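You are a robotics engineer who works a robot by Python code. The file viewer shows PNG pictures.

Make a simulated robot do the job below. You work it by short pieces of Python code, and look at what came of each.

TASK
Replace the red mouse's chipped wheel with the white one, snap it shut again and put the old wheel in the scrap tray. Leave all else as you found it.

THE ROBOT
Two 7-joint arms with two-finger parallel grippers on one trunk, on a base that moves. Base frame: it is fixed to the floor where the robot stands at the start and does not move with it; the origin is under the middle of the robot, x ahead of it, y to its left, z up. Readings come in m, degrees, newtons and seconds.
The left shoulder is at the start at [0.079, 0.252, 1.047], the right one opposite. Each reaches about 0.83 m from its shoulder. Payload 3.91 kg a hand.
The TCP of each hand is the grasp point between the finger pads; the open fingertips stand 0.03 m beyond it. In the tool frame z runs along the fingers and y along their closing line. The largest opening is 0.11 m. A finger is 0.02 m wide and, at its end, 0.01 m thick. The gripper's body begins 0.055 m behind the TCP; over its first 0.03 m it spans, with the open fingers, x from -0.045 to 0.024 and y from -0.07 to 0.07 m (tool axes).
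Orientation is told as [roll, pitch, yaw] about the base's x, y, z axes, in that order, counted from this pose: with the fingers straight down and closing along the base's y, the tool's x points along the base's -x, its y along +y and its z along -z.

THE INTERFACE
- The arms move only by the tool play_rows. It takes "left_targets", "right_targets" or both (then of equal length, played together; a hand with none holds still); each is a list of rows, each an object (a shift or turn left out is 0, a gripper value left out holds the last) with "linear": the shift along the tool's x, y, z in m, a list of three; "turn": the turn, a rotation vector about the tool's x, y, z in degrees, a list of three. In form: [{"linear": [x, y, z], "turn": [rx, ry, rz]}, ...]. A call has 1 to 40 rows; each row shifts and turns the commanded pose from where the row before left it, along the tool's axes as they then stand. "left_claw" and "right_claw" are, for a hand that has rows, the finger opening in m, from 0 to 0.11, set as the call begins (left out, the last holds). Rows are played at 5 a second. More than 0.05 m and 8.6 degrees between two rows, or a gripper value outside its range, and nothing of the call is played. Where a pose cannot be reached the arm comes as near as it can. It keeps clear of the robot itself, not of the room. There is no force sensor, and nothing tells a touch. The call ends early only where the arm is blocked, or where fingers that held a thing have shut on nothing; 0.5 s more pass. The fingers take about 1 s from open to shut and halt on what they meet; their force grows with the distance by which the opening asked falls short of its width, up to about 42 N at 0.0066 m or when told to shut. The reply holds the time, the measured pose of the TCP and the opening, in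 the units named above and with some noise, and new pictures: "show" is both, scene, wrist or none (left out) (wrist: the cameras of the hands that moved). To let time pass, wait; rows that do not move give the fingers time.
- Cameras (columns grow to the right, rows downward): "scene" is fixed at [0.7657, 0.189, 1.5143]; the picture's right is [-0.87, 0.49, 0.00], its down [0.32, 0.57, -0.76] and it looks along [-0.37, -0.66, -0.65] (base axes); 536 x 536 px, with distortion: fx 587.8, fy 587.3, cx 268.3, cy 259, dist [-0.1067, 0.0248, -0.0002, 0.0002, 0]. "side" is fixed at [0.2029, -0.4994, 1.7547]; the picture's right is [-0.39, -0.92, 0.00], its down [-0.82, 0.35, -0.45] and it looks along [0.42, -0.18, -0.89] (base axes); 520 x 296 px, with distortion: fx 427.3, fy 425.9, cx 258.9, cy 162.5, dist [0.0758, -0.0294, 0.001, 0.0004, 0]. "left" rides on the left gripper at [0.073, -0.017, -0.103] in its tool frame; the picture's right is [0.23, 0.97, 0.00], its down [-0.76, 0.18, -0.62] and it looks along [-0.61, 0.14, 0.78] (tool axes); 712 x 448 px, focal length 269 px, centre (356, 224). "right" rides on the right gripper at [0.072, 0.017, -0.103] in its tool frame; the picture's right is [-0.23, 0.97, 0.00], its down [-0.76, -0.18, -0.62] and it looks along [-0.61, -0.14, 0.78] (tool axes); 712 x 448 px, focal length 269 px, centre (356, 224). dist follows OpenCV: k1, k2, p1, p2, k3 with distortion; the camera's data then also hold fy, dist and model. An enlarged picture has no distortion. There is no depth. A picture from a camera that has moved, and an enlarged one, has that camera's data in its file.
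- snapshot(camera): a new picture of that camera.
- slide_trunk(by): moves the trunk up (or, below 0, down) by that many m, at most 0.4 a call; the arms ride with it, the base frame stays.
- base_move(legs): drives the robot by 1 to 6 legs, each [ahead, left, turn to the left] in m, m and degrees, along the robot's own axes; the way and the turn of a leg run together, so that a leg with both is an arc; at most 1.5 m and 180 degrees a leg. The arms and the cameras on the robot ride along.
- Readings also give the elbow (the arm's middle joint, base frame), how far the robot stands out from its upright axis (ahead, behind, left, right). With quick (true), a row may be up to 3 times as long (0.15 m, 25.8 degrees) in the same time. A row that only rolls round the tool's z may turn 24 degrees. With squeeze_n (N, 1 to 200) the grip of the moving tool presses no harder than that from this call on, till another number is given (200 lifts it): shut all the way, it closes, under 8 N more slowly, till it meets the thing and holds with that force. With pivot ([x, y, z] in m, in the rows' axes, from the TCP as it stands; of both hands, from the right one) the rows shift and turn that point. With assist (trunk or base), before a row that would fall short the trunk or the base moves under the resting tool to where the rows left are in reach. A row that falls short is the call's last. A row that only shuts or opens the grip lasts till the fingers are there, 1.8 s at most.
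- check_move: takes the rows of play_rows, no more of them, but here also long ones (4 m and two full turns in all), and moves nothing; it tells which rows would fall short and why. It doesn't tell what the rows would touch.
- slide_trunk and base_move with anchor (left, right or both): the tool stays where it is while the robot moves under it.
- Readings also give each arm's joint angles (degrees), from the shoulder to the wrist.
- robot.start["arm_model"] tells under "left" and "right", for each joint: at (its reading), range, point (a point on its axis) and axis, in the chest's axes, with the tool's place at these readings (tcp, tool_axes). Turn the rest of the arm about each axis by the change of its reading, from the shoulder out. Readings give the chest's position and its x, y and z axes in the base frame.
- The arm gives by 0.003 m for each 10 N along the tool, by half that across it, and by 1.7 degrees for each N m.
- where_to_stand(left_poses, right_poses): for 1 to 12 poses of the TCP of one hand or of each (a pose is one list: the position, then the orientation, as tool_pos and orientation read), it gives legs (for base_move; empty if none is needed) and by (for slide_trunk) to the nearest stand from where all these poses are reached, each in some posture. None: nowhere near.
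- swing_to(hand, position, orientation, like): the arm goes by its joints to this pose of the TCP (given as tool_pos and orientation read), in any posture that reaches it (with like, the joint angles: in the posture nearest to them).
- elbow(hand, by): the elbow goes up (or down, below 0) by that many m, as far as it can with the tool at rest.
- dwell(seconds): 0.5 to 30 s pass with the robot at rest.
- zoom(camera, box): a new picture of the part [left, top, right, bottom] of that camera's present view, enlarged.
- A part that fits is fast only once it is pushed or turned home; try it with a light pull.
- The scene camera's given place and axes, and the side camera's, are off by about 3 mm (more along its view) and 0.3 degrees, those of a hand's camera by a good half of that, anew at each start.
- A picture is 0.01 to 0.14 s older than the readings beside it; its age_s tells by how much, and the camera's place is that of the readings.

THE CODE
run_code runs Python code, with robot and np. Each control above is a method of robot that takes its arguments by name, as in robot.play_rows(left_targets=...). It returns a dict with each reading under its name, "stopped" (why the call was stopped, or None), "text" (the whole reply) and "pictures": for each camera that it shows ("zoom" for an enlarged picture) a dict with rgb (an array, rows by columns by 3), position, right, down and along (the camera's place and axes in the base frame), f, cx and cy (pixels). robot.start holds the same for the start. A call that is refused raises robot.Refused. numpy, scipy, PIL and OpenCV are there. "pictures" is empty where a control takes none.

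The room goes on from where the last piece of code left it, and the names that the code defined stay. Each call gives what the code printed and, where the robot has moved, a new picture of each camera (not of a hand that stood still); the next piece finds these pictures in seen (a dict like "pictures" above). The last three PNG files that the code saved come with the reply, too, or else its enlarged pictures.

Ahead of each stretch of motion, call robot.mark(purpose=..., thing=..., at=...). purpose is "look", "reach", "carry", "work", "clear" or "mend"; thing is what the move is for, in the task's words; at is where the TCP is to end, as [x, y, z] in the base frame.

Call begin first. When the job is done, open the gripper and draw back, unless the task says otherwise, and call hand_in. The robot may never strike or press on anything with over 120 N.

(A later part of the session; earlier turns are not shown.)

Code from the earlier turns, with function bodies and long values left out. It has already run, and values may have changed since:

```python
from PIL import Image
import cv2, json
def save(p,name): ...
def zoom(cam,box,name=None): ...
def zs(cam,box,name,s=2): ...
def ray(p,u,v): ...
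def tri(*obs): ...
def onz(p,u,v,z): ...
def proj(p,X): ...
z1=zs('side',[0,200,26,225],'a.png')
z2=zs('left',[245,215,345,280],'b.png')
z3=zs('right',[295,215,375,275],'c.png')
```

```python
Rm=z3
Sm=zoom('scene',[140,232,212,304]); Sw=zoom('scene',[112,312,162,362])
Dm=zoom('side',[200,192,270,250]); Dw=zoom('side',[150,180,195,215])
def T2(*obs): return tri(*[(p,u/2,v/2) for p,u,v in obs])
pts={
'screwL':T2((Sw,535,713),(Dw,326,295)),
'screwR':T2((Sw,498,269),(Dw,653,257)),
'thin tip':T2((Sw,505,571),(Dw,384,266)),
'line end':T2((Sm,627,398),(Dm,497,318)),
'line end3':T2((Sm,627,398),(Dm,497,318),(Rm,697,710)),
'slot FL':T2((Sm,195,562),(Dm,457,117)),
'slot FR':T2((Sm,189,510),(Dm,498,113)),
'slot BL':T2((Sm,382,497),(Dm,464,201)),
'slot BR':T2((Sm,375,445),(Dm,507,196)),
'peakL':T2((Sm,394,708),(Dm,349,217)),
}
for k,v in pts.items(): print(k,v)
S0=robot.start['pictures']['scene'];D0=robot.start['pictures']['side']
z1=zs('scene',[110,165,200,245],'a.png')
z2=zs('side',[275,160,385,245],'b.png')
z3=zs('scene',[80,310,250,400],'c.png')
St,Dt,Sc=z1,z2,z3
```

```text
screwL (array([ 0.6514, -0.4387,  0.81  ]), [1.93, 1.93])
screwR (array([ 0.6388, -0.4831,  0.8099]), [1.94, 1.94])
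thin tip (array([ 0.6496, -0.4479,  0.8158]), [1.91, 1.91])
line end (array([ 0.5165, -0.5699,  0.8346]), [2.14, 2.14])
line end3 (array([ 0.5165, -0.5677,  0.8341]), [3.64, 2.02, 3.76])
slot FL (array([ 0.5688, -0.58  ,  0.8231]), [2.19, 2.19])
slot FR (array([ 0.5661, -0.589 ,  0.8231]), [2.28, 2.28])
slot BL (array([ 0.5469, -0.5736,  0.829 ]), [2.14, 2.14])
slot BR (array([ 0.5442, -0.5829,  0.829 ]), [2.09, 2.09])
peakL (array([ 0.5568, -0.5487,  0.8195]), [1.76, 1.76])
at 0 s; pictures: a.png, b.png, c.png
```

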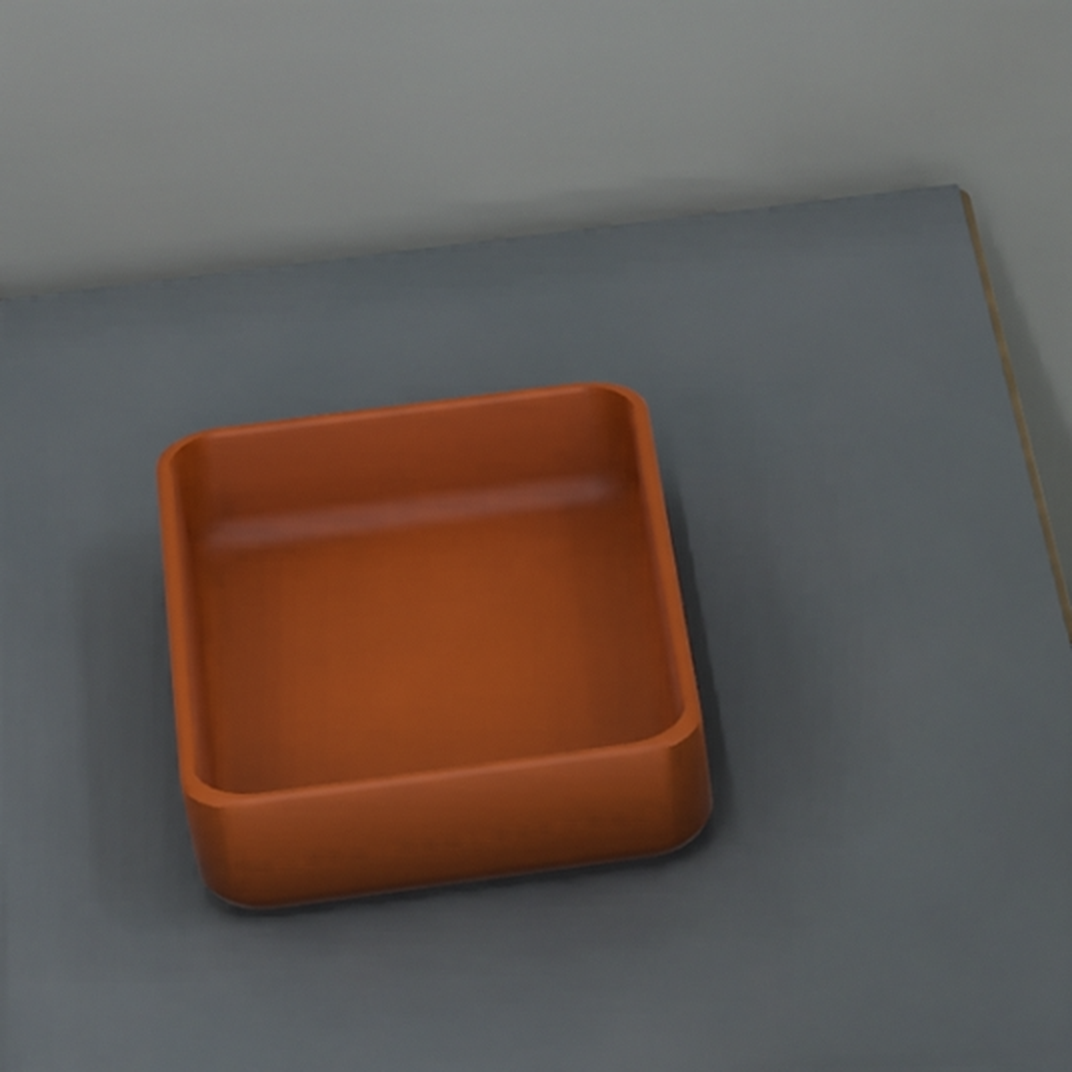

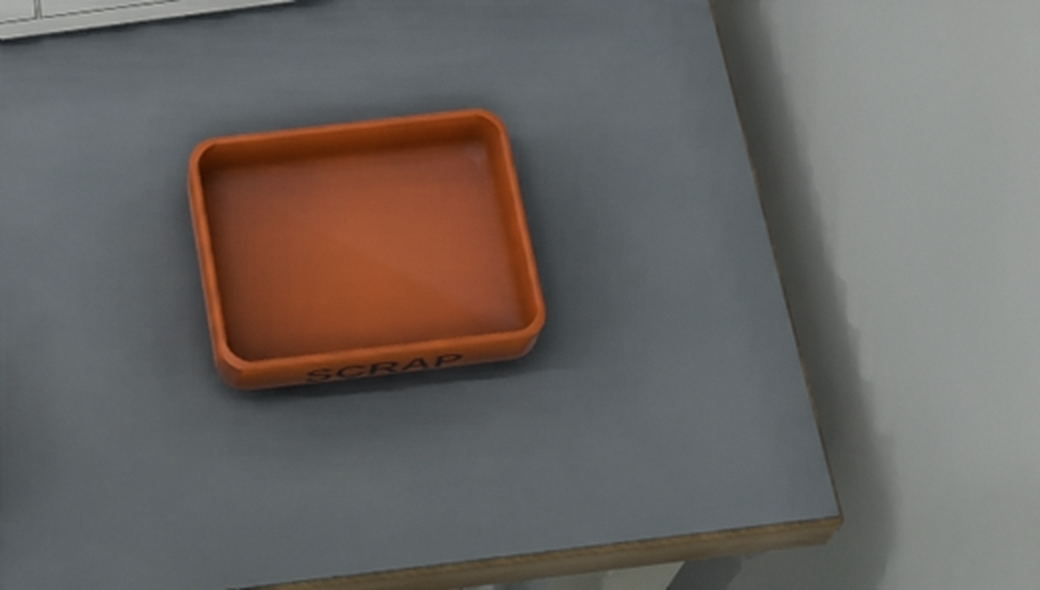

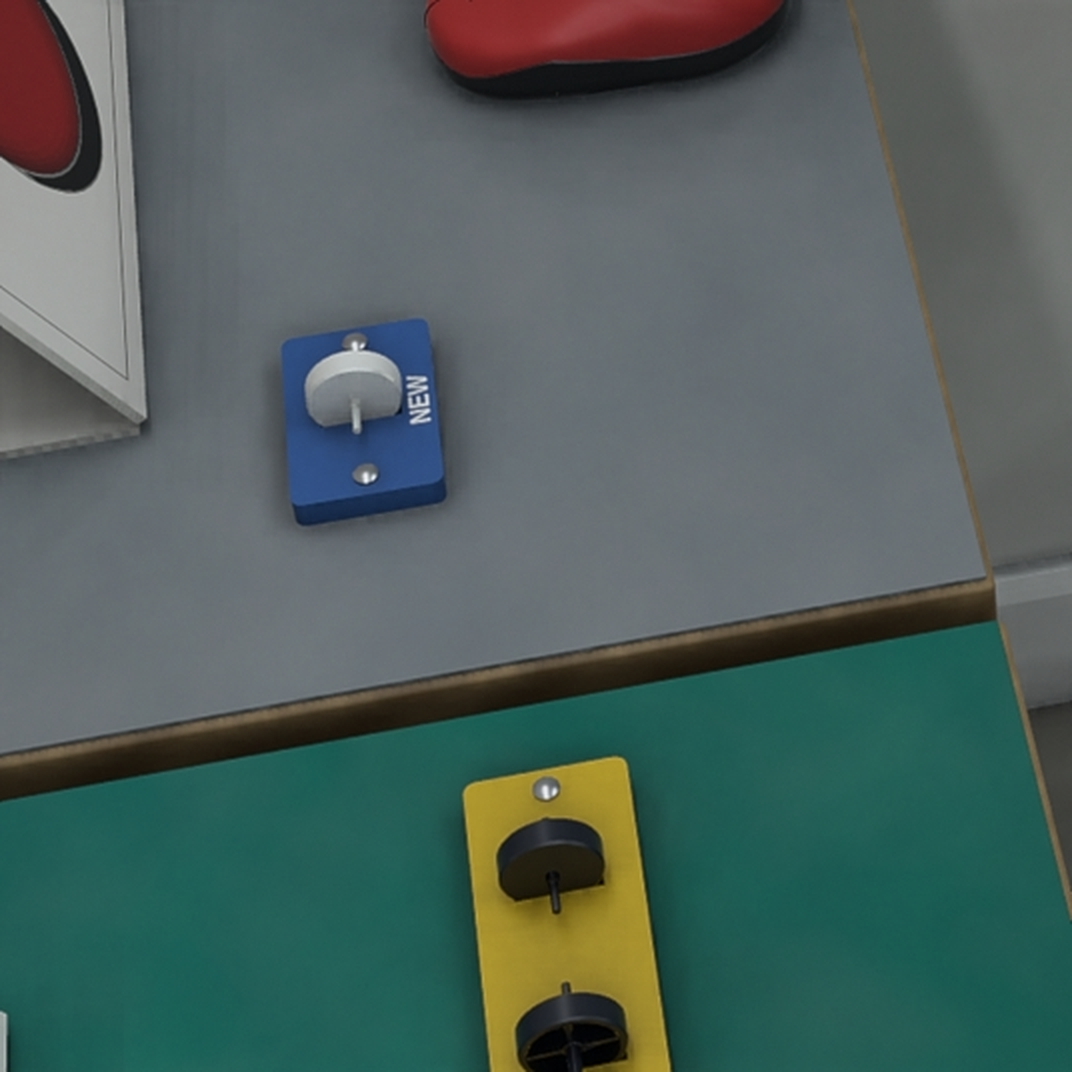

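```python
TH=np.radians(-16.0)
U=np.array([np.cos(TH),np.sin(TH),0]);V=np.array([-np.sin(TH),np.cos(TH),0]);Z=np.array([0,0,1.])
RT=np.stack([U,V,Z],1)
def tb(X): return np.asarray(X)@RT
def bt(x): return np.asarray(x)@RT.T
c,e=T2((St,958,184),(Dt,839,517));print('table corner R',c,tb(c),e)
c2,e=tri((Sc,986/2,576/2),(D0,134.5,262));print('table corner L',c2,tb(c2),e)
for k,v in pts.items(): print(k,tb(v[0]))
print('tray',[tb(T2((St,*a),(Dt,*b))[0]) for a,b in [((195,797),(197,145)),((688,735),(226,364)),((635,390),(541,329)),((172,442),(497,113))]])
print('board bottom L',tb(tri((Sc,147/2,420/2),(D0,175,176))[0]),'R',tb(tri((S0,95,192),(D0,344,154))[0]))
for uv in [(245,383),(405,353)]: print('wall foot',tb(onz(S0,*uv,0)))
R0=robot.start['pictures']['right'];L0=robot.start['pictures']['left']
for uv in [(245,0),(258,80)]: print('wall foot R',tb(onz(R0,*uv,0)))
# board top corners: intersect with v-plane
def onv(p,u,v,val):
    o,d=ray(p,u,v);return o+d*(val-o@V)/(d@V)
def onu(p,u,v,val):
    o,d=ray(p,u,v);return o+d*(val-o@U)/(d@U)
bl=tb(tri((Sc,147/2,420/2),(D0,175,176))[0])
print('board top L',tb(onv(D0,148,56,bl[1])))
for n,uv,z in [('nose',(475,75),0.81),('tail',(510,518),0.812),('wideL',(369,370),0.814),('wideR',(636,365),0.814),('waistL',(366,315),0.816),('waistR',(627,280),0.816),('peakR',(626,187),0.8195)]:
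    print(n,tb(onz(Dm,uv[0]/2,uv[1]/2,z)))
```

```text
table corner R [ 0.3747 -0.867   0.7984] [ 0.5991 -0.7301  0.7984] [3.19, 3.19]
table corner L [ 0.5281 -0.3392  0.8034] [ 0.6012 -0.1805  0.8034] [0.57, 0.57]
screwL [ 0.7471 -0.2422  0.81  ]
screwR [ 0.7472 -0.2883  0.8099]
thin tip [ 0.7479 -0.2515  0.8158]
line end [ 0.6535 -0.4054  0.8346]
line end3 [ 0.653  -0.4033  0.8341]
slot FL [ 0.7067 -0.4008  0.8231]
slot FR [ 0.7065 -0.4102  0.8231]
slot BL [ 0.6839 -0.4006  0.829 ]
slot BR [ 0.6838 -0.4103  0.829 ]
peakL [ 0.6865 -0.374   0.8195]
tray [array([ 0.7477, -0.5348,  0.8246]), array([ 0.6675, -0.5324,  0.8253]), array([ 0.6671, -0.639 ,  0.8228]), array([ 0.7472, -0.6398,  0.8236])]
board bottom L [ 0.8013 -0.2764  0.8061] R [ 0.8099 -0.6994  0.8064]
wall foot [ 0.4971 -0.7404  0.    ]
wall foot [-0.0478 -0.7387  0.    ]
wall foot R [ 0.3822 -0.7271  0.    ]
wall foot R [ 0.6039 -0.7262  0.    ]
board top L [ 0.9363 -0.2764  1.0835]
nose [ 0.7195 -0.405   0.81  ]
tail [ 0.6127 -0.4027  0.812 ]
wideL [ 0.6499 -0.3747  0.814 ]
wideR [ 0.6436 -0.4343  0.814 ]
waistL [ 0.6622 -0.3752  0.816 ]
waistR [ 0.6631 -0.4345  0.816 ]
peakR [ 0.684  -0.4367  0.8195]
at 0 s; pictures: none, as the robot has not moved
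```

```python
from PIL import ImageDraw
def rect(p,O,A,B,ar,br,s=8000,grid=0.005,gain=1.0,name=None,lab=2,gamma=1.0):
    # plane O + a*A + b*B ; a to the right, b up
    a=np.arange(ar[0],ar[1],np.sign(ar[1]-ar[0])/s);b=np.arange(br[1],br[0],-np.sign(br[1]-br[0])/s)
    aa,bb=np.meshgrid(a,b);X=O+aa[...,None]*A+bb[...,None]*B
    uv=proj(p,X).astype(np.float32)-0.5
    im=cv2.remap(p['rgb'],uv[...,0],uv[...,1],cv2.INTER_CUBIC)
    im=np.clip(255*(im/255.*gain)**gamma,0,255).astype(np.uint8)
    I=Image.fromarray(im);d=ImageDraw.Draw(I,'RGBA')
    if grid:
        for k in range(int(np.ceil(min(ar)/grid)),int(np.floor(max(ar)/grid))+1):
            x=abs(k*grid-ar[0])*s;d.line([x,0,x,I.height],fill=(0,255,255,90 if k%lab==0 else 40))
            if k%lab==0:d.text((x+2,2),'%g'%round(k*grid*1000,1),fill=(255,255,0,255))
        for k in range(int(np.ceil(min(br)/grid)),int(np.floor(max(br)/grid))+1):
            y=abs(br[1]-k*grid)*s;d.line([0,y,I.width,y],fill=(0,255,255,90 if k%lab==0 else 40))
            if k%lab==0:d.text((2,y+1),'%g'%round(k*grid*1000,1),fill=(255,255,0,255))
    if name:I.save(name)
    return I
rect(Sm,-0.3745*V,U,Z,(0.73,0.60),(0.79,0.86),name='a.png',gamma=0.6)
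rect(Dm,0.815*Z,V,U,(-0.36,-0.45),(0.595,0.73),name='b.png',gamma=0.7)
zs('scene',[250,90,360,230],'c.png');
```

```text
at 0 s; pictures: a.png, b.png, c.png
```

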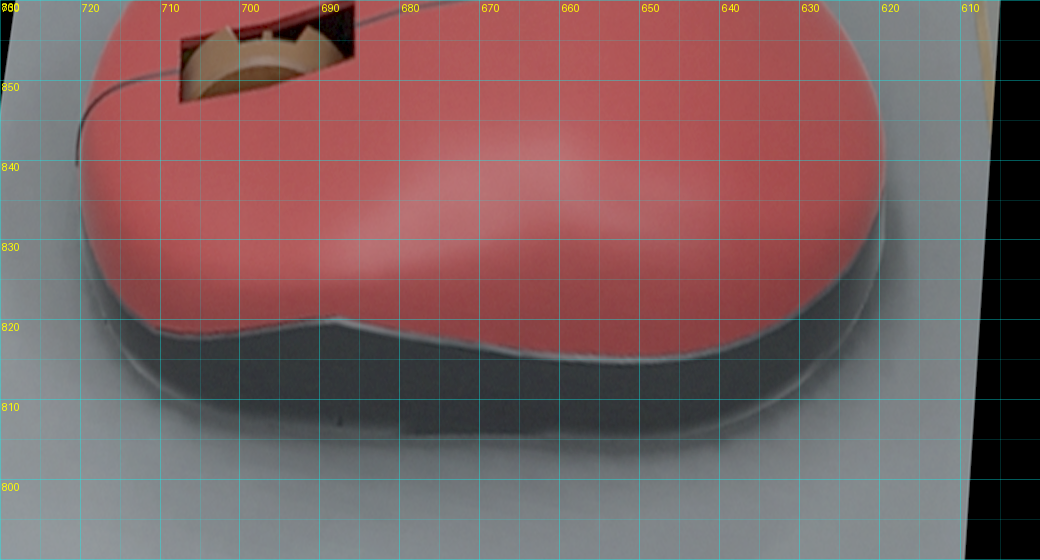

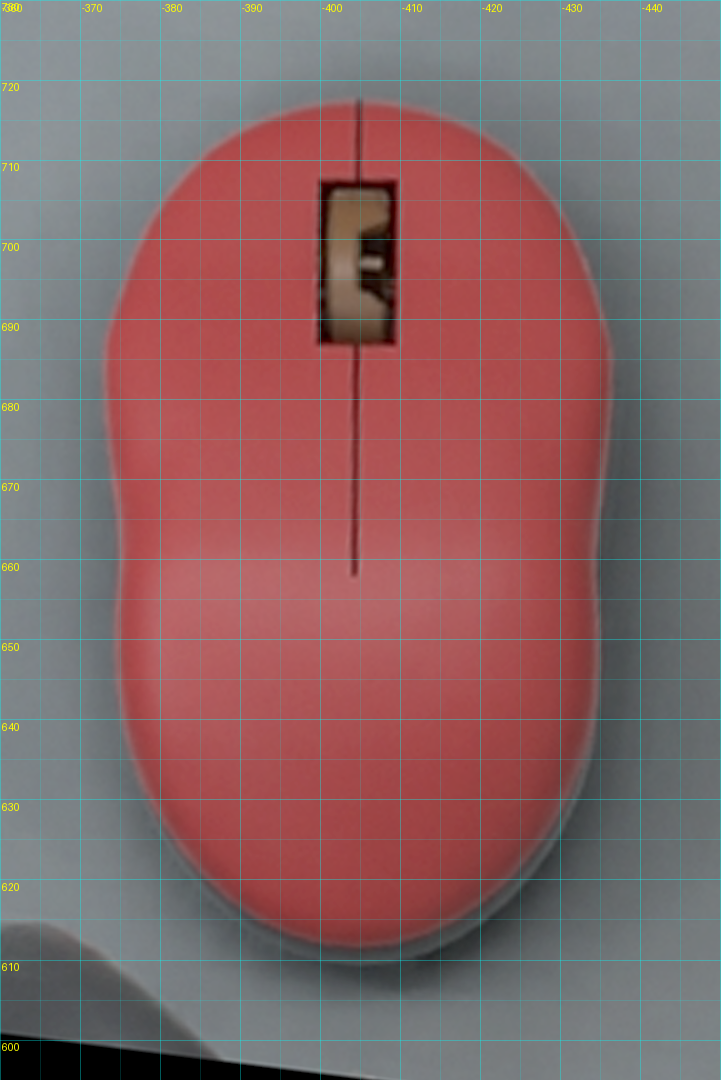

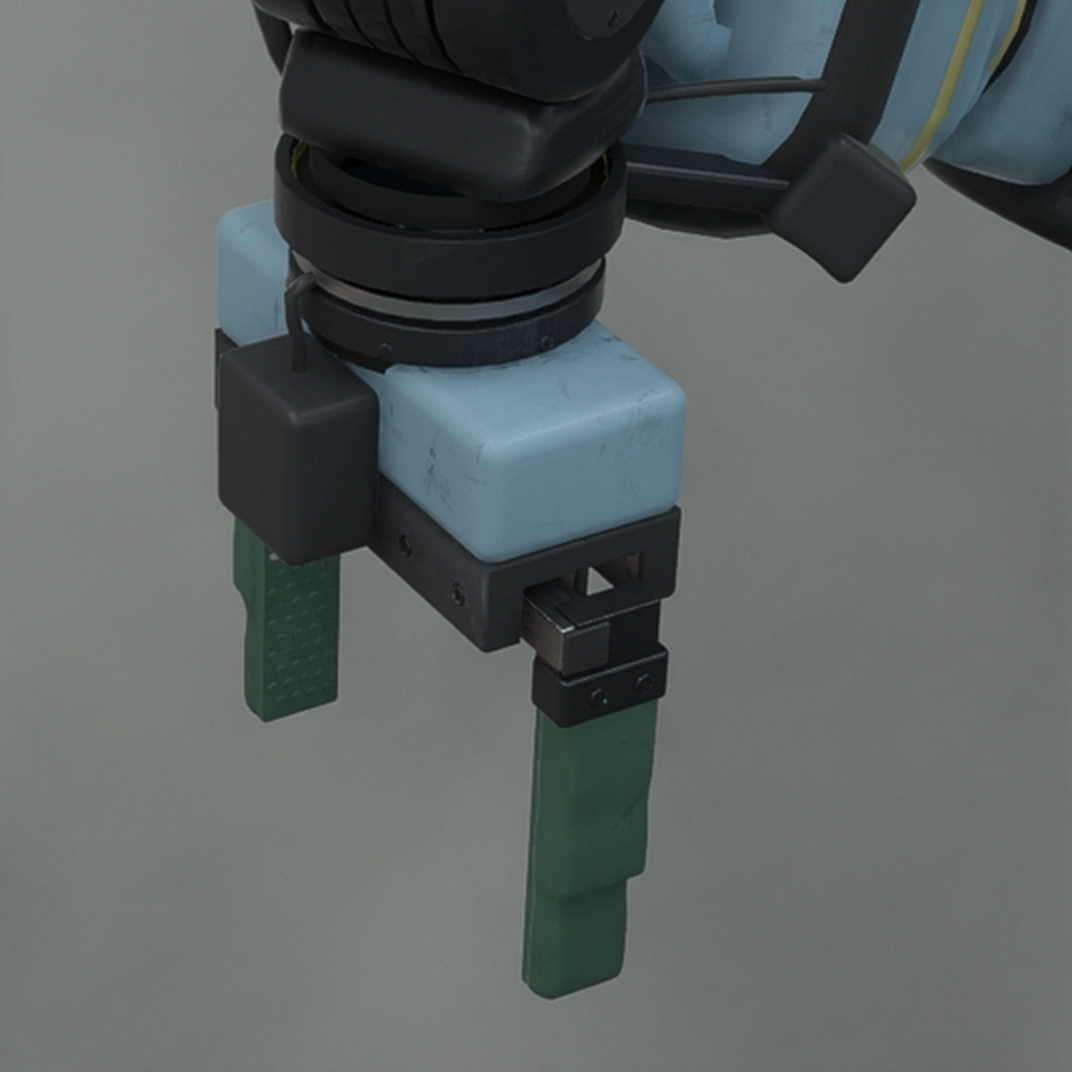

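```python
from scipy.spatial.transform import Rotation as Rot
from scipy.optimize import least_squares
AM=robot.start['arm_model']
R0t=np.diag([-1.,1,-1])
def Rof(o): return Rot.from_euler('xyz',o,degrees=True).as_matrix()@R0t
def oof(R): return Rot.from_matrix(R@R0t).as_euler('xyz',degrees=True)
def fk(h,q):
    m=AM[h];R=np.eye(3);t=np.zeros(3);P=[]
    for i in range(7):
        p=np.array(m['point'][i]);a=np.array(m['axis'][i]);a=a/np.linalg.norm(a)
        P.append(R@p+t)
        Ri=Rot.from_rotvec(a*np.radians(q[i]-m['at'][i])).as_matrix()
        t=t+R@(p-Ri@p);R=R@Ri
    return R@np.array(m['tcp'])+t,R@np.array(m['tool_axes']).T,np.array(P)
CP=np.array(robot.start['chest position']);CR=np.array(robot.start['chest axes']).T
for h in ('left','right'):
    p,R,P=fk(h,robot.start[h+'_joint angles']);print(CP+CR@p,oof(CR@R),CP+CR@P[3])
def chest(u,v,hd):
    Rz=Rot.from_euler('z',hd,degrees=True).as_matrix();return np.array([u,v,0])+Rz@CP,Rz@CR
def ik(h,ch,p,R,q0,ez=None):
    cp,cr=ch;lo,hi=np.array(AM[h]['range']).T
    q0=np.clip(q0,lo+.5,hi-.5)
    def f(q):
        a,b,P=fk(h,q)
        r=[(cp+cr@a-p)*1000,Rot.from_matrix(cr@b@R.T).as_rotvec()*200,(q-q0)*0.005]
        if ez is not None:r.append([((cp+cr@P[3])[2]-ez)*20])
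        return np.concatenate(r)
    s=least_squares(f,q0,bounds=(lo,hi));a,b,P=fk(h,s.x)
    return s.x,np.linalg.norm(s.fun[:6]),cp+P@cr.T
phi=40
RL=Rof([0,-(90-phi),0]);print(RL)
pL=np.array([0.642,-0.405,0.809])-0.03*RL[:,2]
RD=Rof([0,0,0])
for st in [(0.12,-0.22,0),(0.12,-0.27,0),(0.14,-0.2,-8),(0.15,-0.15,-15),(0.1,-0.3,5)]:
    ch=chest(*st);print(st)
    for ez in (None,0.9):
        q,e,P=ik('left',ch,pL,RL,np.array(robot.start['left_joint angles']),ez);print('  L',q.round(0),round(e,1),P[3])
    for p in ([0.663,-0.405,0.848],[0.747,-0.265,0.85],[0.7,-0.57,0.86]):
        q,e,P=ik('right',ch,np.array(p),RD,np.array(robot.start['right_joint angles']));print('  R',q.round(0),round(e,1),P[3])
lp=[list(bt(pL))+[0,-(90-phi),-16]]
rp=[list(bt(p))+[0,0,-16] for p in ([0.663,-0.405,0.848],[0.747,-0.265,0.85],[0.7,-0.57,0.86],[0.663,-0.3,0.836])]
print(robot.where_to_stand(left_poses=lp,right_poses=rp)['text'])
print('nose rim',tb(onv(Sm,92/2,628/2,-0.405)),'tail rim',tb(onv(Sm,962/2,512/2,-0.405)))
```

```text
[ 0.4312 -0.017   1.0238] [ 0.0158  0.0114 -0.0086] [0.4111 0.2603 1.0801]
[ 0.3384 -0.4929  0.9777] [-0.0214  0.0388 -0.1172] [ 0.0768 -0.5853  1.0327]
[[-0.6428  0.      0.766 ]
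 [ 0.      1.      0.    ]
 [-0.766   0.     -0.6428]]
(0.12, -0.22, 0)
  L [ 120.  -20. -104.   81. -140.   90.  -72.] 0.0 [ 0.5016 -0.1065  1.0236]
  L [ 100.  -18.  -87.   81. -164.   99.  -91.] 0.0 [ 0.4824 -0.0973  0.9279]
  R [-47. 143.  75.  97.  97. -80.  59.] 0.0 [ 0.4794 -0.648   1.0881]
  R [-59. 147.  90.  94.  86. -70.  61.] 97.7 [ 0.4939 -0.6276  1.0374]
  R [-45. 129.  72.  86.  99. -82.  33.] 0.0 [ 0.4281 -0.711   1.088 ]
(0.12, -0.27, 0)
  L [ 119.  -11. -103.   93. -142.   93.  -71.] 0.0 [ 0.5192 -0.1076  1.0193]
  L [  99.   -9.  -86.   93. -164.  102.  -90.] 0.0 [ 0.496  -0.0988  0.9186]
  R [-58. 147.  90.  97.  89. -88.  64.] 8.8 [ 0.494  -0.6776  1.0413]
  R [-60. 147.  90.  97.  85. -65.  65.] 129.2 [ 0.4937 -0.6776  1.0334]
  R [-45. 134.  73.  88.  98. -82.  40.] 0.0 [ 0.4465 -0.7416  1.0895]
(0.14, -0.2, -8)
  L [ 120.  -14. -104.   87. -139.   96.  -67.] 0.0 [ 0.5487 -0.1146  1.0227]
  L [ 100.  -13.  -86.   87. -164.  107.  -86.] 0.0 [ 0.5285 -0.1026  0.9222]
  R [-58. 147.  90.  97.  89. -87.  56.] 13.0 [ 0.4537 -0.6557  1.0412]
  R [-60. 147.  90. 100.  85. -64.  59.] 132.7 [ 0.4533 -0.6556  1.0326]
  R [-47. 139.  74.  80.  99. -82.  29.] 0.0 [ 0.4193 -0.693   1.0861]
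(0.15, -0.15, -15)
  L [ 120.  -15. -104.   82. -137.   98.  -65.] 0.0 [ 0.5634 -0.1189  1.0233]
  L [ 100.  -14.  -85.   82. -164.  109.  -83.] 0.0 [ 0.5452 -0.1059  0.9251]
  R [-58. 147.  90.  96.  88. -84.  48.] 29.1 [ 0.4058 -0.6405  1.0409]
  R [-60. 147.  90. 101.  84. -62.  54.] 147.0 [ 0.4054 -0.6404  1.0304]
  R [-49. 147.  76.  69. 100. -83.  19.] 0.0 [ 0.4016 -0.6426  1.0806]
(0.1, -0.3, 5)
  L [ 119.  -11. -103.   91. -144.   88.  -76.] 0.0 [ 0.4833 -0.1039  1.0174]
  L [  99.   -9.  -86.   91. -164.   97.  -95.] 0.0 [ 0.4596 -0.0983  0.9192]
  R [-58. 147.  90.  94.  89. -89.  66.] 0.9 [ 0.5081 -0.6734  1.0415]
  R [-59. 147.  90.  93.  86. -66.  66.] 121.0 [ 0.5079 -0.6734  1.0349]
  R [-45. 131.  72.  89.  98. -82.  43.] 0.0 [ 0.4559 -0.7546  1.0898]
legs: [[0.15, -0.375, 0.0]]
by: 0.1
nose rim [ 0.722  -0.405   0.8127] tail rim [ 0.617  -0.405   0.8103]
at 0 s; pictures: scene, side
```

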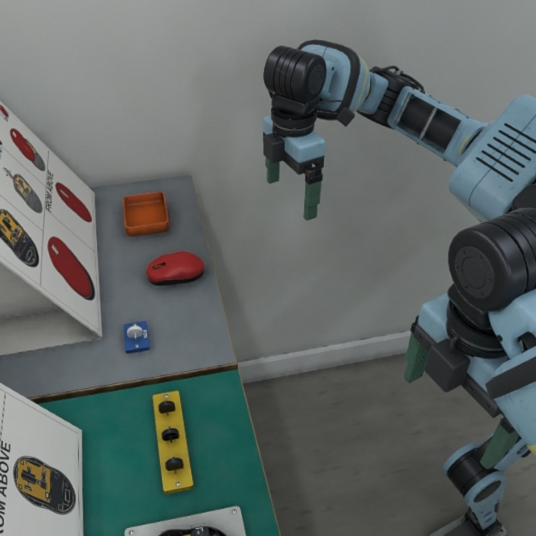

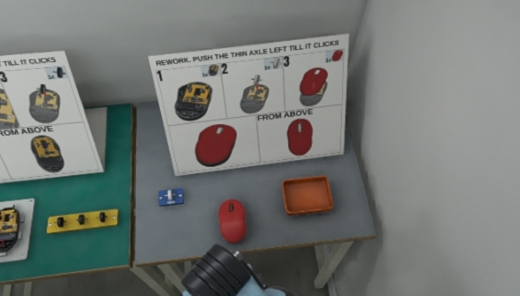

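```python
def segd(a,b,c,d):
    s=np.linspace(0,1,25)[:,None];A=a+(b-a)*s;B=c+(d-c)*s
    return np.linalg.norm(A[:,None]-B[None],axis=2).min()
qr0=np.array([135,25,-110,70,95,-70,50.])
for st in [(0.14,-0.18,-10),(0.14,-0.19,-7),(0.15,-0.17,-12)]:
    ch=chest(*st);print(st)
    q,e,PL=ik('left',ch,pL,RL,np.array(robot.start['left_joint angles']));print('  L',q.round(0),round(e,1),PL[3],PL[5])
    q,e,P=ik('left',ch,pL-0.07*RL[:,2],RL,np.array(robot.start['left_joint angles']));print('  Lpre',q.round(0),round(e,1),P[3])
    for p in ([0.62,-0.53,0.96],[0.663,-0.405,0.848],[0.663,-0.3,0.836],[0.747,-0.265,0.85],[0.71,-0.57,0.86]):
        p=np.array(p)
        q,e,P=ik('right',ch,p,RD,qr0,1.17+(p[2]-0.85)*.6);cam=p+RD@[0.08,0.017,-0.113]
        print('  R',q.round(0),round(e,1),P[3],'fore',round(segd(P[3],P[5],PL[3],PL[5]),3),'cam',round(segd(cam,cam,PL[3],PL[5]),3))
```

```text
(0.14, -0.18, -10)
  L [ 120.  -16. -104.   84. -138.   96.  -67.] 0.0 [ 0.5482 -0.1146  1.0233] [ 0.4734 -0.405   0.9505]
  Lpre [ 125.  -18. -100.   92. -132.  104.  -62.] 0.0 [ 0.5414 -0.1271  1.0524]
  R [ 169.   36. -139.   98.  125.  -71.   30.] 0.0 [ 0.3505 -0.6546  1.2344] fore 0.276 cam 0.176
  R [ 149.   21. -129.   91.  116.  -63.   46.] 0.0 [ 0.4497 -0.5865  1.1677] fore 0.186 cam 0.102
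  R [ 146.    7. -126.   86.  119.  -61.   54.] 0.0 [ 0.4807 -0.5097  1.1604] fore 0.153 cam 0.084
  R [ 146.  -15. -147.   53.  152.  -64.   29.] 0.0 [ 0.4889 -0.395   1.1484] fore 0.163 cam 0.152
  R [ 152.   25. -146.   73.  132.  -63.   14.] 0.0 [ 0.4304 -0.6148  1.1728] fore 0.265 cam 0.217
(0.14, -0.19, -7)
  L [ 120.  -17. -104.   84. -138.   95.  -68.] 0.0 [ 0.5392 -0.1126  1.0239] [ 0.4734 -0.405   0.9505]
  Lpre [ 125.  -20. -100.   92. -132.  103.  -63.] 0.0 [ 0.5334 -0.124   1.0533]
  R [ 170.   41. -138.  102.  122.  -73.   34.] 0.0 [ 0.3581 -0.6749  1.2251] fore 0.277 cam 0.176
  R [ 149.   24. -129.   95.  114.  -63.   49.] 0.0 [ 0.4609 -0.5988  1.1678] fore 0.19 cam 0.103
  R [ 146.   10. -126.   89.  117.  -62.   58.] 0.0 [ 0.4937 -0.5202  1.1606] fore 0.159 cam 0.088
  R [ 148.  -12. -147.   58.  151.  -62.   32.] 0.0 [ 0.4989 -0.4041  1.1597] fore 0.175 cam 0.158
  R [ 153.   31. -145.   78.  127.  -63.   18.] 0.0 [ 0.4348 -0.6351  1.1735] fore 0.273 cam 0.217
(0.15, -0.17, -12)
  L [ 120.  -15. -104.   85. -137.   98.  -65.] 0.0 [ 0.5607 -0.1181  1.0234] [ 0.4734 -0.405   0.9505]
  Lpre [ 125.  -18. -100.   92. -131.  106.  -60.] 0.0 [ 0.5523 -0.1322  1.0524]
  R [ 169.   35. -139.   98.  125.  -71.   28.] 0.0 [ 0.3478 -0.6485  1.2344] fore 0.276 cam 0.176
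  R [ 148.   20. -128.   92.  116.  -63.   45.] 0.0 [ 0.4473 -0.5835  1.1677] fore 0.185 cam 0.1
  R [ 146.    6. -125.   87.  118.  -61.   54.] 0.0 [ 0.4797 -0.5087  1.1604] fore 0.148 cam 0.078
  R [ 147.  -16. -147.   55.  153.  -63.   29.] 0.0 [ 0.489  -0.3911  1.153 ] fore 0.161 cam 0.144
  R [ 151.   24. -146.   72.  133.  -63.   12.] 0.0 [ 0.4295 -0.6085  1.1727] fore 0.263 cam 0.217
at 0 s; pictures: none, as the robot has not moved
```

```python
ST=(0.14,-0.18,-9)
ch=chest(*ST)
qs,e,P=ik('right',ch,np.array([0.665,-0.475,0.95]),RD,qr0,1.19);print(qs.round(1),e,P[3])
p,R,_=fk('right',qs);psw=CP+CR@p;osw=oof(CR@R);print(psw,osw)
q0=np.array(robot.start['right_joint angles'])
for s in np.linspace(0,1,9):
    p,R,P=fk('right',q0+(qs-q0)*s);print(tb(CP+CR@p),oof(CR@R).round(0),tb(CP+CR@P[3]))
print(bt([ST[0],ST[1],0]))
```

```text
[ 155.1   32.8 -122.    89.6  117.1  -78.2   37.4] 0.0002667508059353151 [ 0.4077 -0.6381  1.1892]
[ 0.5647 -0.2092  0.95  ] [-0.0001 -0.      9.    ]
[ 0.4611 -0.3806  0.9777] [-0.  0. -0.] [ 0.2352 -0.5414  1.0327]
[ 0.4693 -0.3683  0.9354] [13.  1. -4.] [ 0.2315 -0.5376  0.9897]
[ 0.4876 -0.322   0.8978] [26.  2. -4.] [ 0.2527 -0.5197  0.9462]
[ 0.5091 -0.2466  0.878 ] [36.  3.  0.] [ 0.2963 -0.4883  0.9179]
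[ 0.5232 -0.1579  0.8784] [41.  3.  8.] [ 0.3526 -0.447   0.917 ]
[ 0.5261 -0.0769  0.8896] [39.  4. 15.] [ 0.4076 -0.4017  0.9491]
[ 0.5286 -0.023   0.9002] [31.  5. 19.] [ 0.4467 -0.359   1.0119]
[ 0.5504 -0.01    0.9127] [17.  5. 17.] [ 0.4585 -0.3246  1.0963]
[ 0.6005 -0.0455  0.95  ] [-0. -0.  9.] [ 0.4362 -0.3021  1.1892]
[ 0.085  -0.2116  0.    ]
at 0 s; pictures: none, as the robot has not moved
```

```python
CAMT={'left':dict(position=np.array([0.073,-0.017,-0.103])),'right':dict(position=np.array([0.072,0.017,-0.103]))}
def state(n=1):
    rs=[robot.snapshot(camera='side') for _ in range(n)]
    return rs
r=robot.snapshot(camera='right');print(r.keys());print(r['text'])
r=robot.zoom(camera='right',box=[200,160,318,235]);print(r.keys());print(r['text'])
Fa=zs('right',[200,160,318,235],'a.png');Fb=zs('right',[425,120,543,195],'b.png')
for F in (Fa,Fb):print({k:v for k,v in F.items() if k!='rgb'})
p=np.array(robot.start['right_tool_pos']);R=Rof(robot.start['right_orientation'])
for x in (-.01,.01):
    print(x,proj(Fa,p+R@[x,-0.055,0.03])*2,proj(Fb,p+R@[x,0.055,0.03])*2)
```

```text
dict_keys(['stopped', 'text', 'taken', 'pictures'])
taken
dict_keys(['stopped', 'text', '5.97 times; it has an f, cx and cy of its own', 'pictures'])
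5.97 times; it has an f, cx and cy of its own
{'position': array([ 0.2657, -0.4757,  1.0808]), 'right': array([0.2274, 0.9738, 0.0003]), 'down': array([ 0.7606, -0.1778,  0.6244]), 'along': array([ 0.6081, -0.1418, -0.7811]), 'f': 1607.6, 'cx': 935.4, 'cy': 382.3, 'age_s': 0.025}
{'position': array([ 0.2657, -0.4757,  1.0808]), 'right': array([0.2274, 0.9738, 0.0003]), 'down': array([ 0.7606, -0.1778,  0.6244]), 'along': array([ 0.6081, -0.1418, -0.7811]), 'f': 1607.6, 'cx': -408.6, 'cy': 621.2, 'age_s': 0.025}
-0.01 [863.89   644.7553] [380.867  682.3343]
0.01 [686.937  314.4635] [379.6464 275.3785]
at 0 s; pictures: a.png, b.png
```

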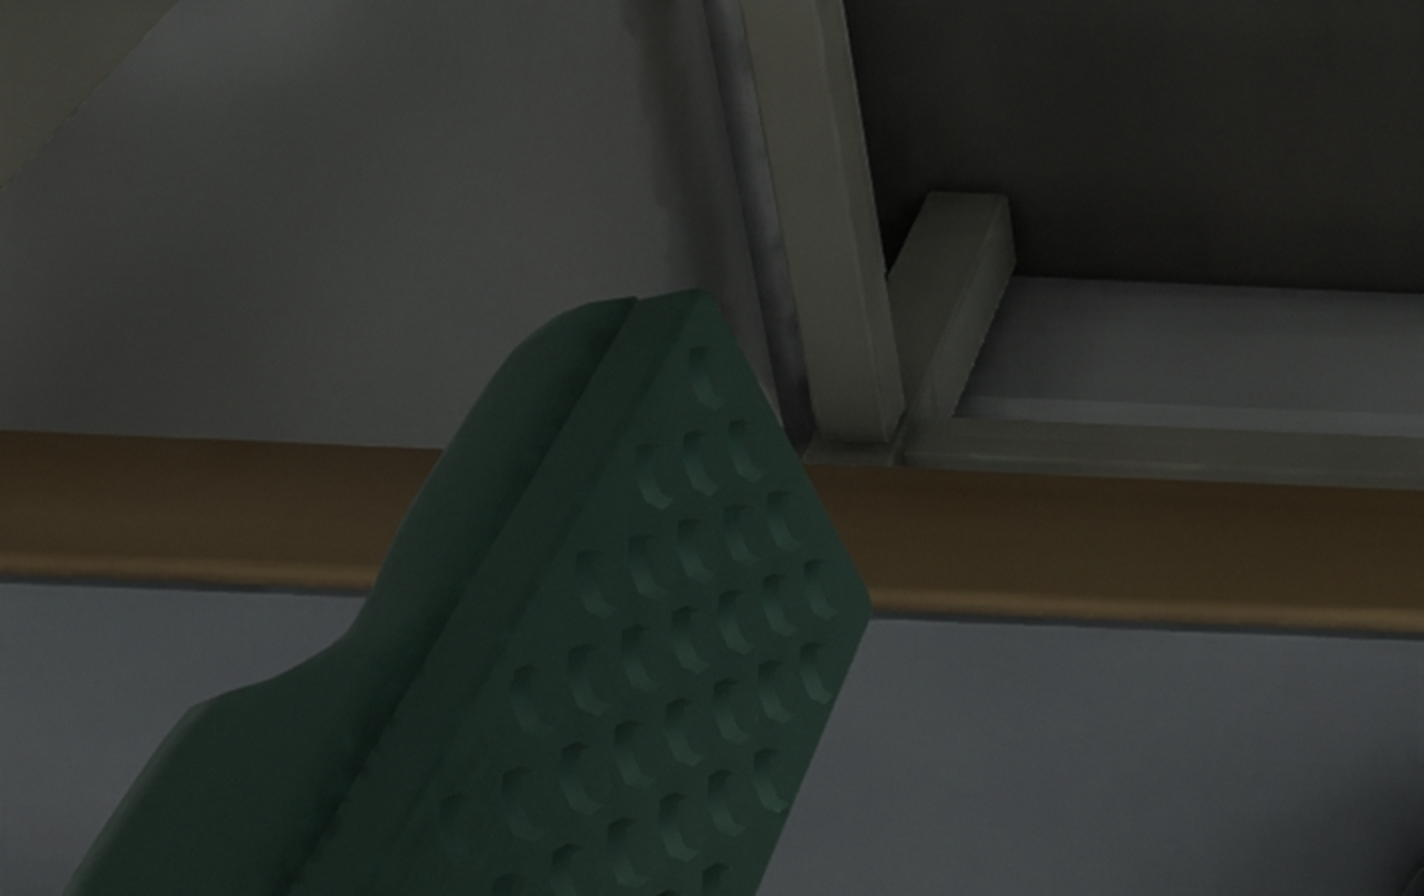

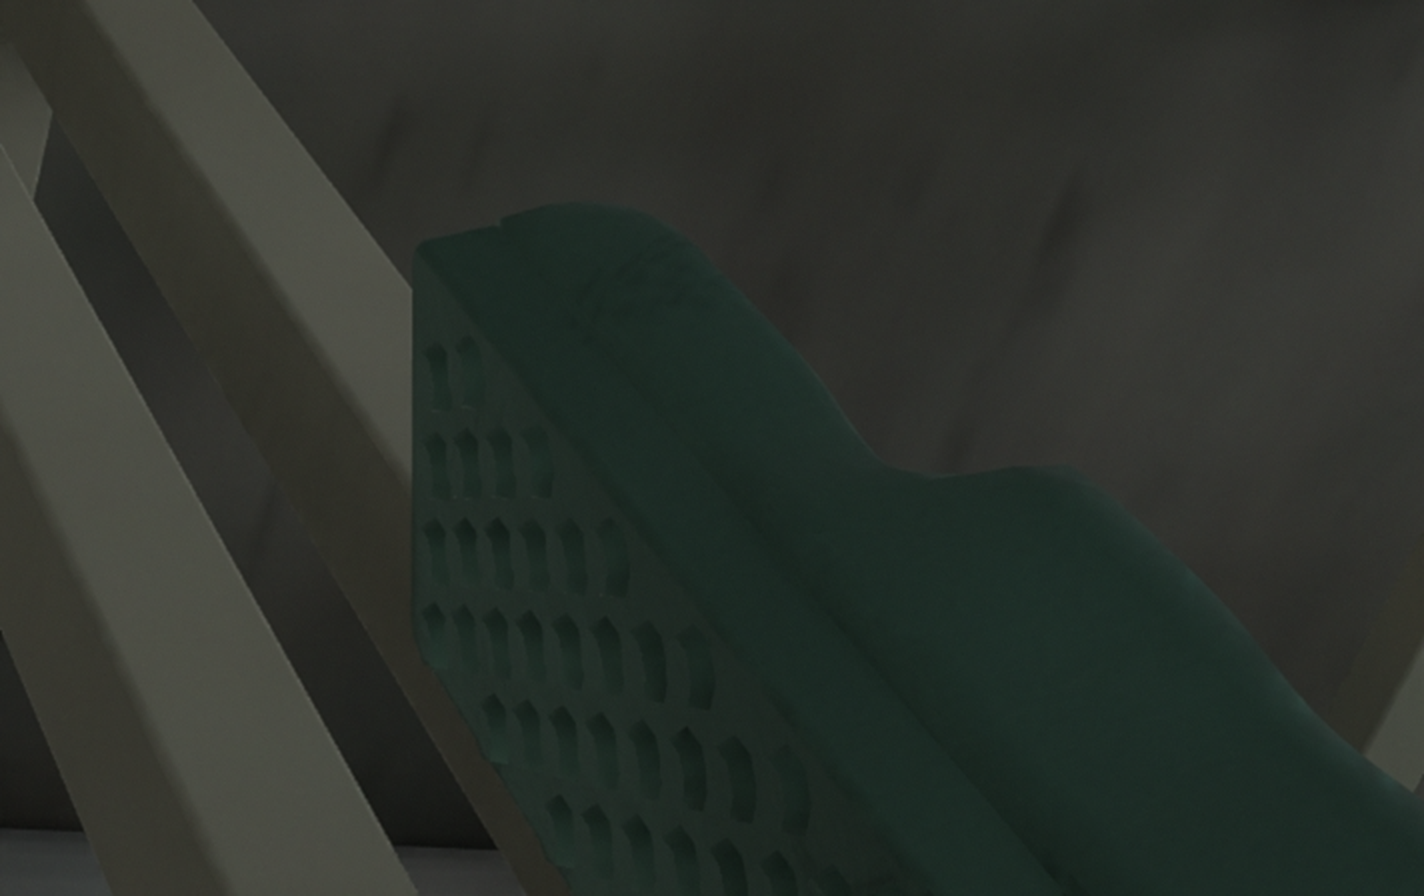

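```python
SZ={'scene':(536,536),'side':(520,296),'left':(712,448),'right':(712,448)}
def cmat(p):
    M=np.stack([p['right'],p['down'],p['along']],1);u,s,vt=np.linalg.svd(M);return u@vt
def camnom(h):
    a=np.radians(13.1)*(1 if h=='right' else -1);t=np.arctan2(0.624,0.7815)
    rad=np.array([np.cos(a),np.sin(a),0]);rt=np.array([-np.sin(a),np.cos(a),0])
    al=-rad*np.sin(t)+Z*np.cos(t)
    return rad*0.0745+[0,0,-0.1033],np.stack([rt,np.cross(al,rt),al],1)
def toolof(p,h):
    c,M=camnom(h);R=cmat(p)@M.T;return np.array(p['position'])-R@c,R
CAL={c:np.zeros(6) for c in SZ}
def fix(p,cam=None,cal=None):
    cam=cam or p['cam'];d=(cal or CAL)[cam];M=cmat(p);q=dict(p)
    q['position']=np.array(p['position'])+M@d[:3];M2=M@Rot.from_rotvec(d[3:]).as_matrix()
    q['right'],q['down'],q['along']=M2.T;q['raw']=p;return q
def zat(cam,X,mag=6,base=None):
    base=base or robot.snapshot(camera=cam)['pictures'][cam]
    u,v=proj(fix(base,cam),X);W,H=SZ[cam];w,h=W/mag/2,H/mag/2
    u=np.clip(u,w,W-w);v=np.clip(v,h,H-h)
    p=zoom(cam,[float(u-w),float(v-h),float(u+w),float(v+h)]);p['cam']=cam;return p
def montage(items,name,half=30,s=4,cols=5):
    # items: (label,p,X); returns the crops' origins
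    n=len(items);T=2*half*s;I=Image.new('RGB',(cols*T,((n+cols-1)//cols)*T));out=[]
    for i,(lab,p,X) in enumerate(items):
        u,v=proj(fix(p),X);u0,v0=int(round(u))-half,int(round(v))-half
        c=Image.fromarray(p['rgb']).crop((u0,v0,u0+2*half,v0+2*half)).resize((T,T),Image.BICUBIC)
        a=np.asarray(c).astype(float);a=255*(a/max(a.max(),1))**0.8;c=Image.fromarray(a.astype(np.uint8))
        d=ImageDraw.Draw(c);d.text((3,3),'%d %s %s'%(i,lab,p['cam']),fill=(255,255,0));x,y=(u-u0)*s,(v-v0)*s
        d.ellipse([x-1.5,y-1.5,x+1.5,y+1.5],fill=(255,0,255));d.rectangle([0,0,T,T],outline=(255,255,255))
        ox,oy=(i%cols)*T,(i//cols)*T;I.paste(c,(ox,oy));out.append((lab,p,u0-ox/s,v0-oy/s,s))
    I.save(name);return out
OBS=[]
def addobs(m,d):
    for i,(x,y) in d.items():
        lab,p,u0,v0,s=m[i];OBS.append((lab,p,u0+x/s,v0+y/s))
FE={'screwL':pts['screwL'][0],'screwR':pts['screwR'][0],'line':pts['line end'][0],
    'plate':tri((S0,234,512),(D0,30,203))[0],'yelR':tri((S0,166,396),(D0,113,218))[0],'yelL':tri((S0,178,484),(D0,51,226))[0],
    'corR':bt([0.6,-0.73,0.8]),'corL':bt([0.601,-0.182,0.8])}
vis={'scene':list(FE),'side':list(FE),'left':['screwL','plate','yelR','yelL','corL'],'right':['line','plate','corR']}
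items=[(f,zat(c,FE[f]),FE[f]) for c in vis for f in vis[c]]
m1=montage(items,'a.png',half=40,s=3)
items=[];TOOL0={}
for h in ('left','right'):
    tp,tR=toolof(robot.start['pictures'][h],h);print(tp,oof(tR));TOOL0[h]=(tp,tR)
    for y in (-.055,.055):
        z=zat(h,tp+tR@[0,y,.03])
        for x in (-.01,.01):
            X=tp+tR@[x,y,.03];items.append((tuple(X),z,X))
for h in ('left','right'):
    tp,tR=TOOL0[h]
    z=zat('scene',tp+tR@[0,-.055,.03])
    for x in (-.01,.01):
        X=tp+tR@[x,-.055,.03];items.append((tuple(X),z,X))
m2=montage([('tip',b,c) for a,b,c in items],'b.png',half=45,s=3,cols=4)
m2=[(items[i][0],)+m2[i][1:] for i in range(len(items))]
```

```text
[ 0.4315 -0.0175  1.0245] [-0.0467  0.0256 -0.0087]
[ 0.3383 -0.4926  0.9775] [ 0.0085 -0.0353 -0.0446]
at 0 s; pictures: a.png, b.png
```

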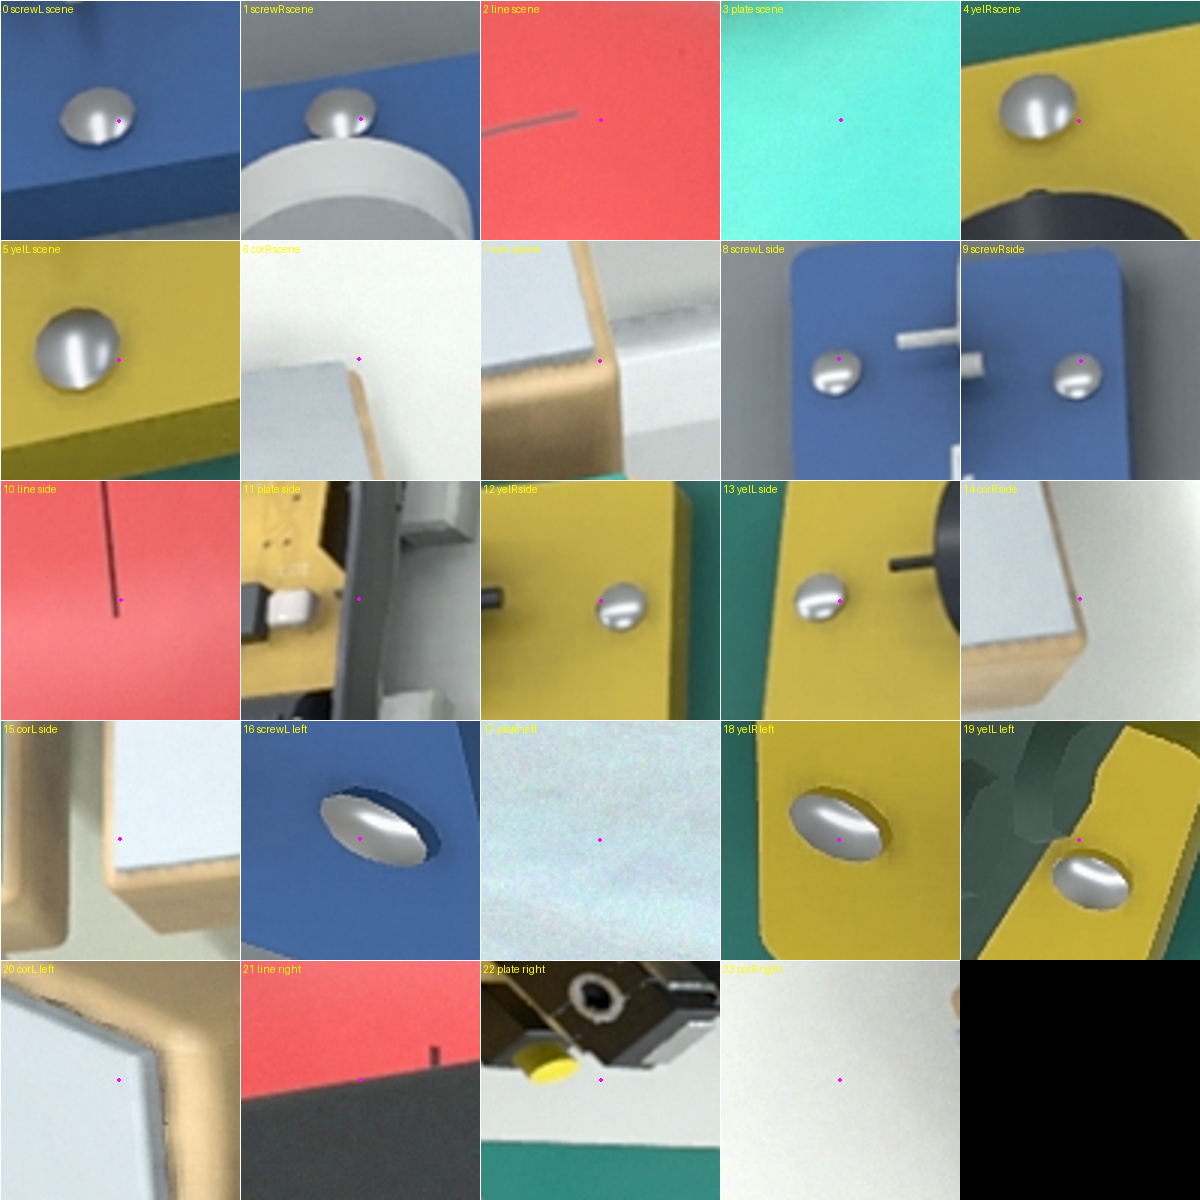

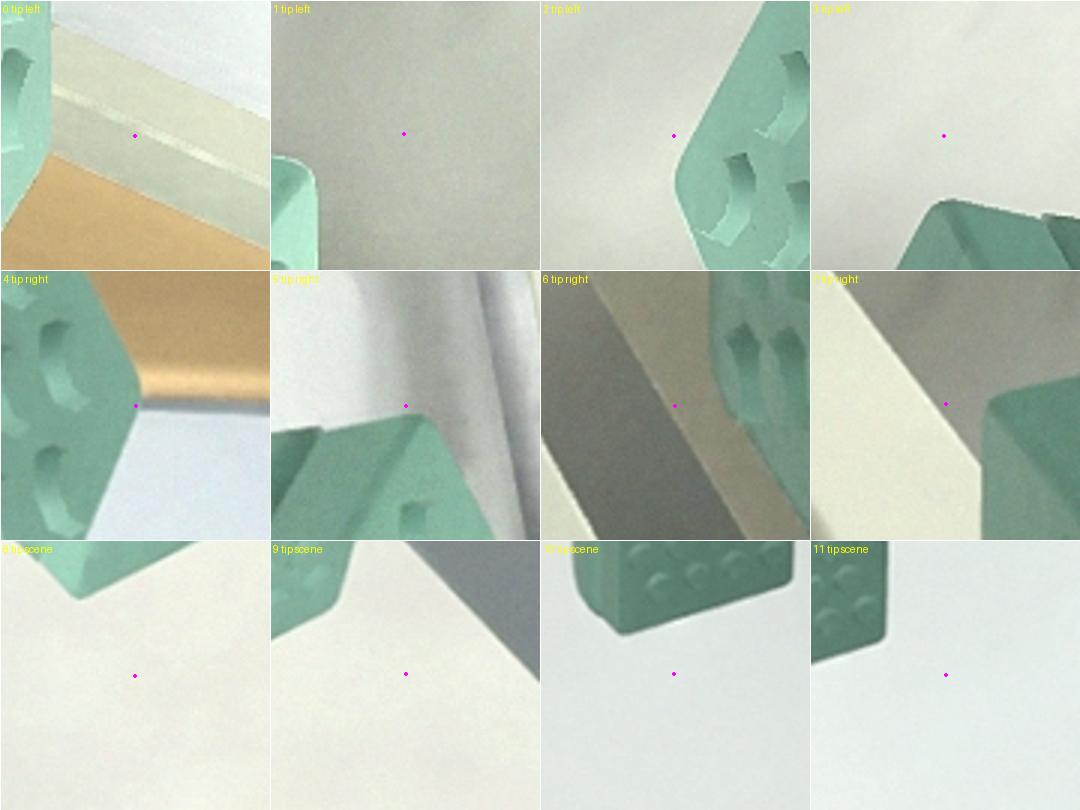

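```python
addobs(m1,{0:(98,116),1:(341,114),2:(578,113),4:(1038,106),5:(77,349),6:(344,362),7:(593,353),8:(836,373),9:(1078,376),10:(117,617),12:(621,607),13:(820,597),14:(1076,632),15:(116,870),16:(374,829),18:(836,826),19:(1091,881),20:(141,1056),21:(434,1046)})
addobs(m2,{0:(50,155),1:(316,160),2:(672,183),3:(938,192),4:(144,392),5:(426,408),6:(710,385),7:(984,395),8:(80,601),9:(334,607),10:(620,637),11:(886,641)})
FT=np.array([0.03,0.0]);POSE_ERR={}
def solve(verbose=True):
    global FT
    cams=list(SZ);fs=sorted({o[0] for o in OBS if isinstance(o[0],str)})
    sg=np.concatenate([[.003,.003,.006]+[np.radians(.3)]*3 if c in('scene','side') else [.0018,.0018,.003]+[np.radians(.18)]*3 for c in cams])
    def un(x): return {c:x[6*i:6*i+6] for i,c in enumerate(cams)},x[24:26],{f:x[26+3*i:29+3*i] for i,f in enumerate(fs)}
    def f(x):
        cal,ft,F=un(x);r=[]
        for lab,p,u,v in OBS:
            if isinstance(lab,str):X=F[lab]
            else:
                X=np.array(lab);tp,tR=min(TOOL0.values(),key=lambda t:np.linalg.norm(t[0]-X))
                l=(X-tp)@tR;l[2]=ft[0];l[1]+=np.sign(l[1])*ft[1];X=tp+tR@l
            dist=np.linalg.norm(X-p['position']);s=np.hypot(0.7,p['f']*0.0002/dist)
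            r.append((proj(fix(p,cal=cal),X)-[u,v])/s)
        return np.concatenate(r+[x[:24]/sg,(ft-[.03,.0003])/[.0004,.0004]])
    x0=np.concatenate([CAL[c] for c in cams]+[FT]+[FE[k] for k in fs])
    s=least_squares(f,x0,x_scale=1e-3,loss='soft_l1');cal,FT,F=un(s.x);CAL.update(cal);FE.update(F)
    sd=np.sqrt(np.diag(np.linalg.inv(s.jac.T@s.jac)))
    if verbose:
        print('FT',FT,'res',[(o[0] if isinstance(o[0],str) else 'tip',o[1]['cam'],round(float(e),1)) for o,e in zip(OBS,np.linalg.norm(s.fun[:2*len(OBS)].reshape(-1,2),axis=1)) if e>1.2])
        for c in cams:print(c,(cal[c][:3]*1000).round(1),np.degrees(cal[c][3:]).round(2))
        for i,k in enumerate(fs):print(k,tb(F[k]),(sd[26+3*i:29+3*i]*1000).round(2))
solve()
FE['plate']=onz(fix(S0,'scene'),234,512,0.807)
items=[(f,zat(c,FE[f]),FE[f]) for c,f in [('scene','plate'),('side','plate'),('left','plate'),('right','plate'),('right','corR')]]
m1=montage(items,'a.png',half=40,s=3)
```

```text
FT [0.03  0.001] res [('tip', 'left', 1.2), ('tip', 'scene', 3.0), ('tip', 'scene', 1.3), ('tip', 'scene', 1.3)]
scene [-1.7  2.2 -2.9] [-0.06  0.37 -0.01]
side [-1.  0.  4.] [-0.05 -0.15  0.08]
left [ 0.9 -1.6  0.7] [-0.1   0.14 -0.15]
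right [-0.7  0.5 -1.9] [-0.05 -0.04  0.04]
corL [ 0.5981 -0.1784  0.7993] [0.56 0.59 0.92]
corR [ 0.5962 -0.7235  0.7991] [0.8  1.69 1.57]
line [ 0.6515 -0.4012  0.8344] [0.49 0.63 0.86]
screwL [ 0.7454 -0.2385  0.8091] [0.72 0.7  1.09]
screwR [ 0.7453 -0.2845  0.8092] [0.66 0.73 1.09]
yelL [0.7112 0.0094 0.8095] [0.95 0.52 1.21]
yelR [ 0.7107 -0.1325  0.8093] [0.75 0.59 1.07]
at 0 s; pictures: a.png
```

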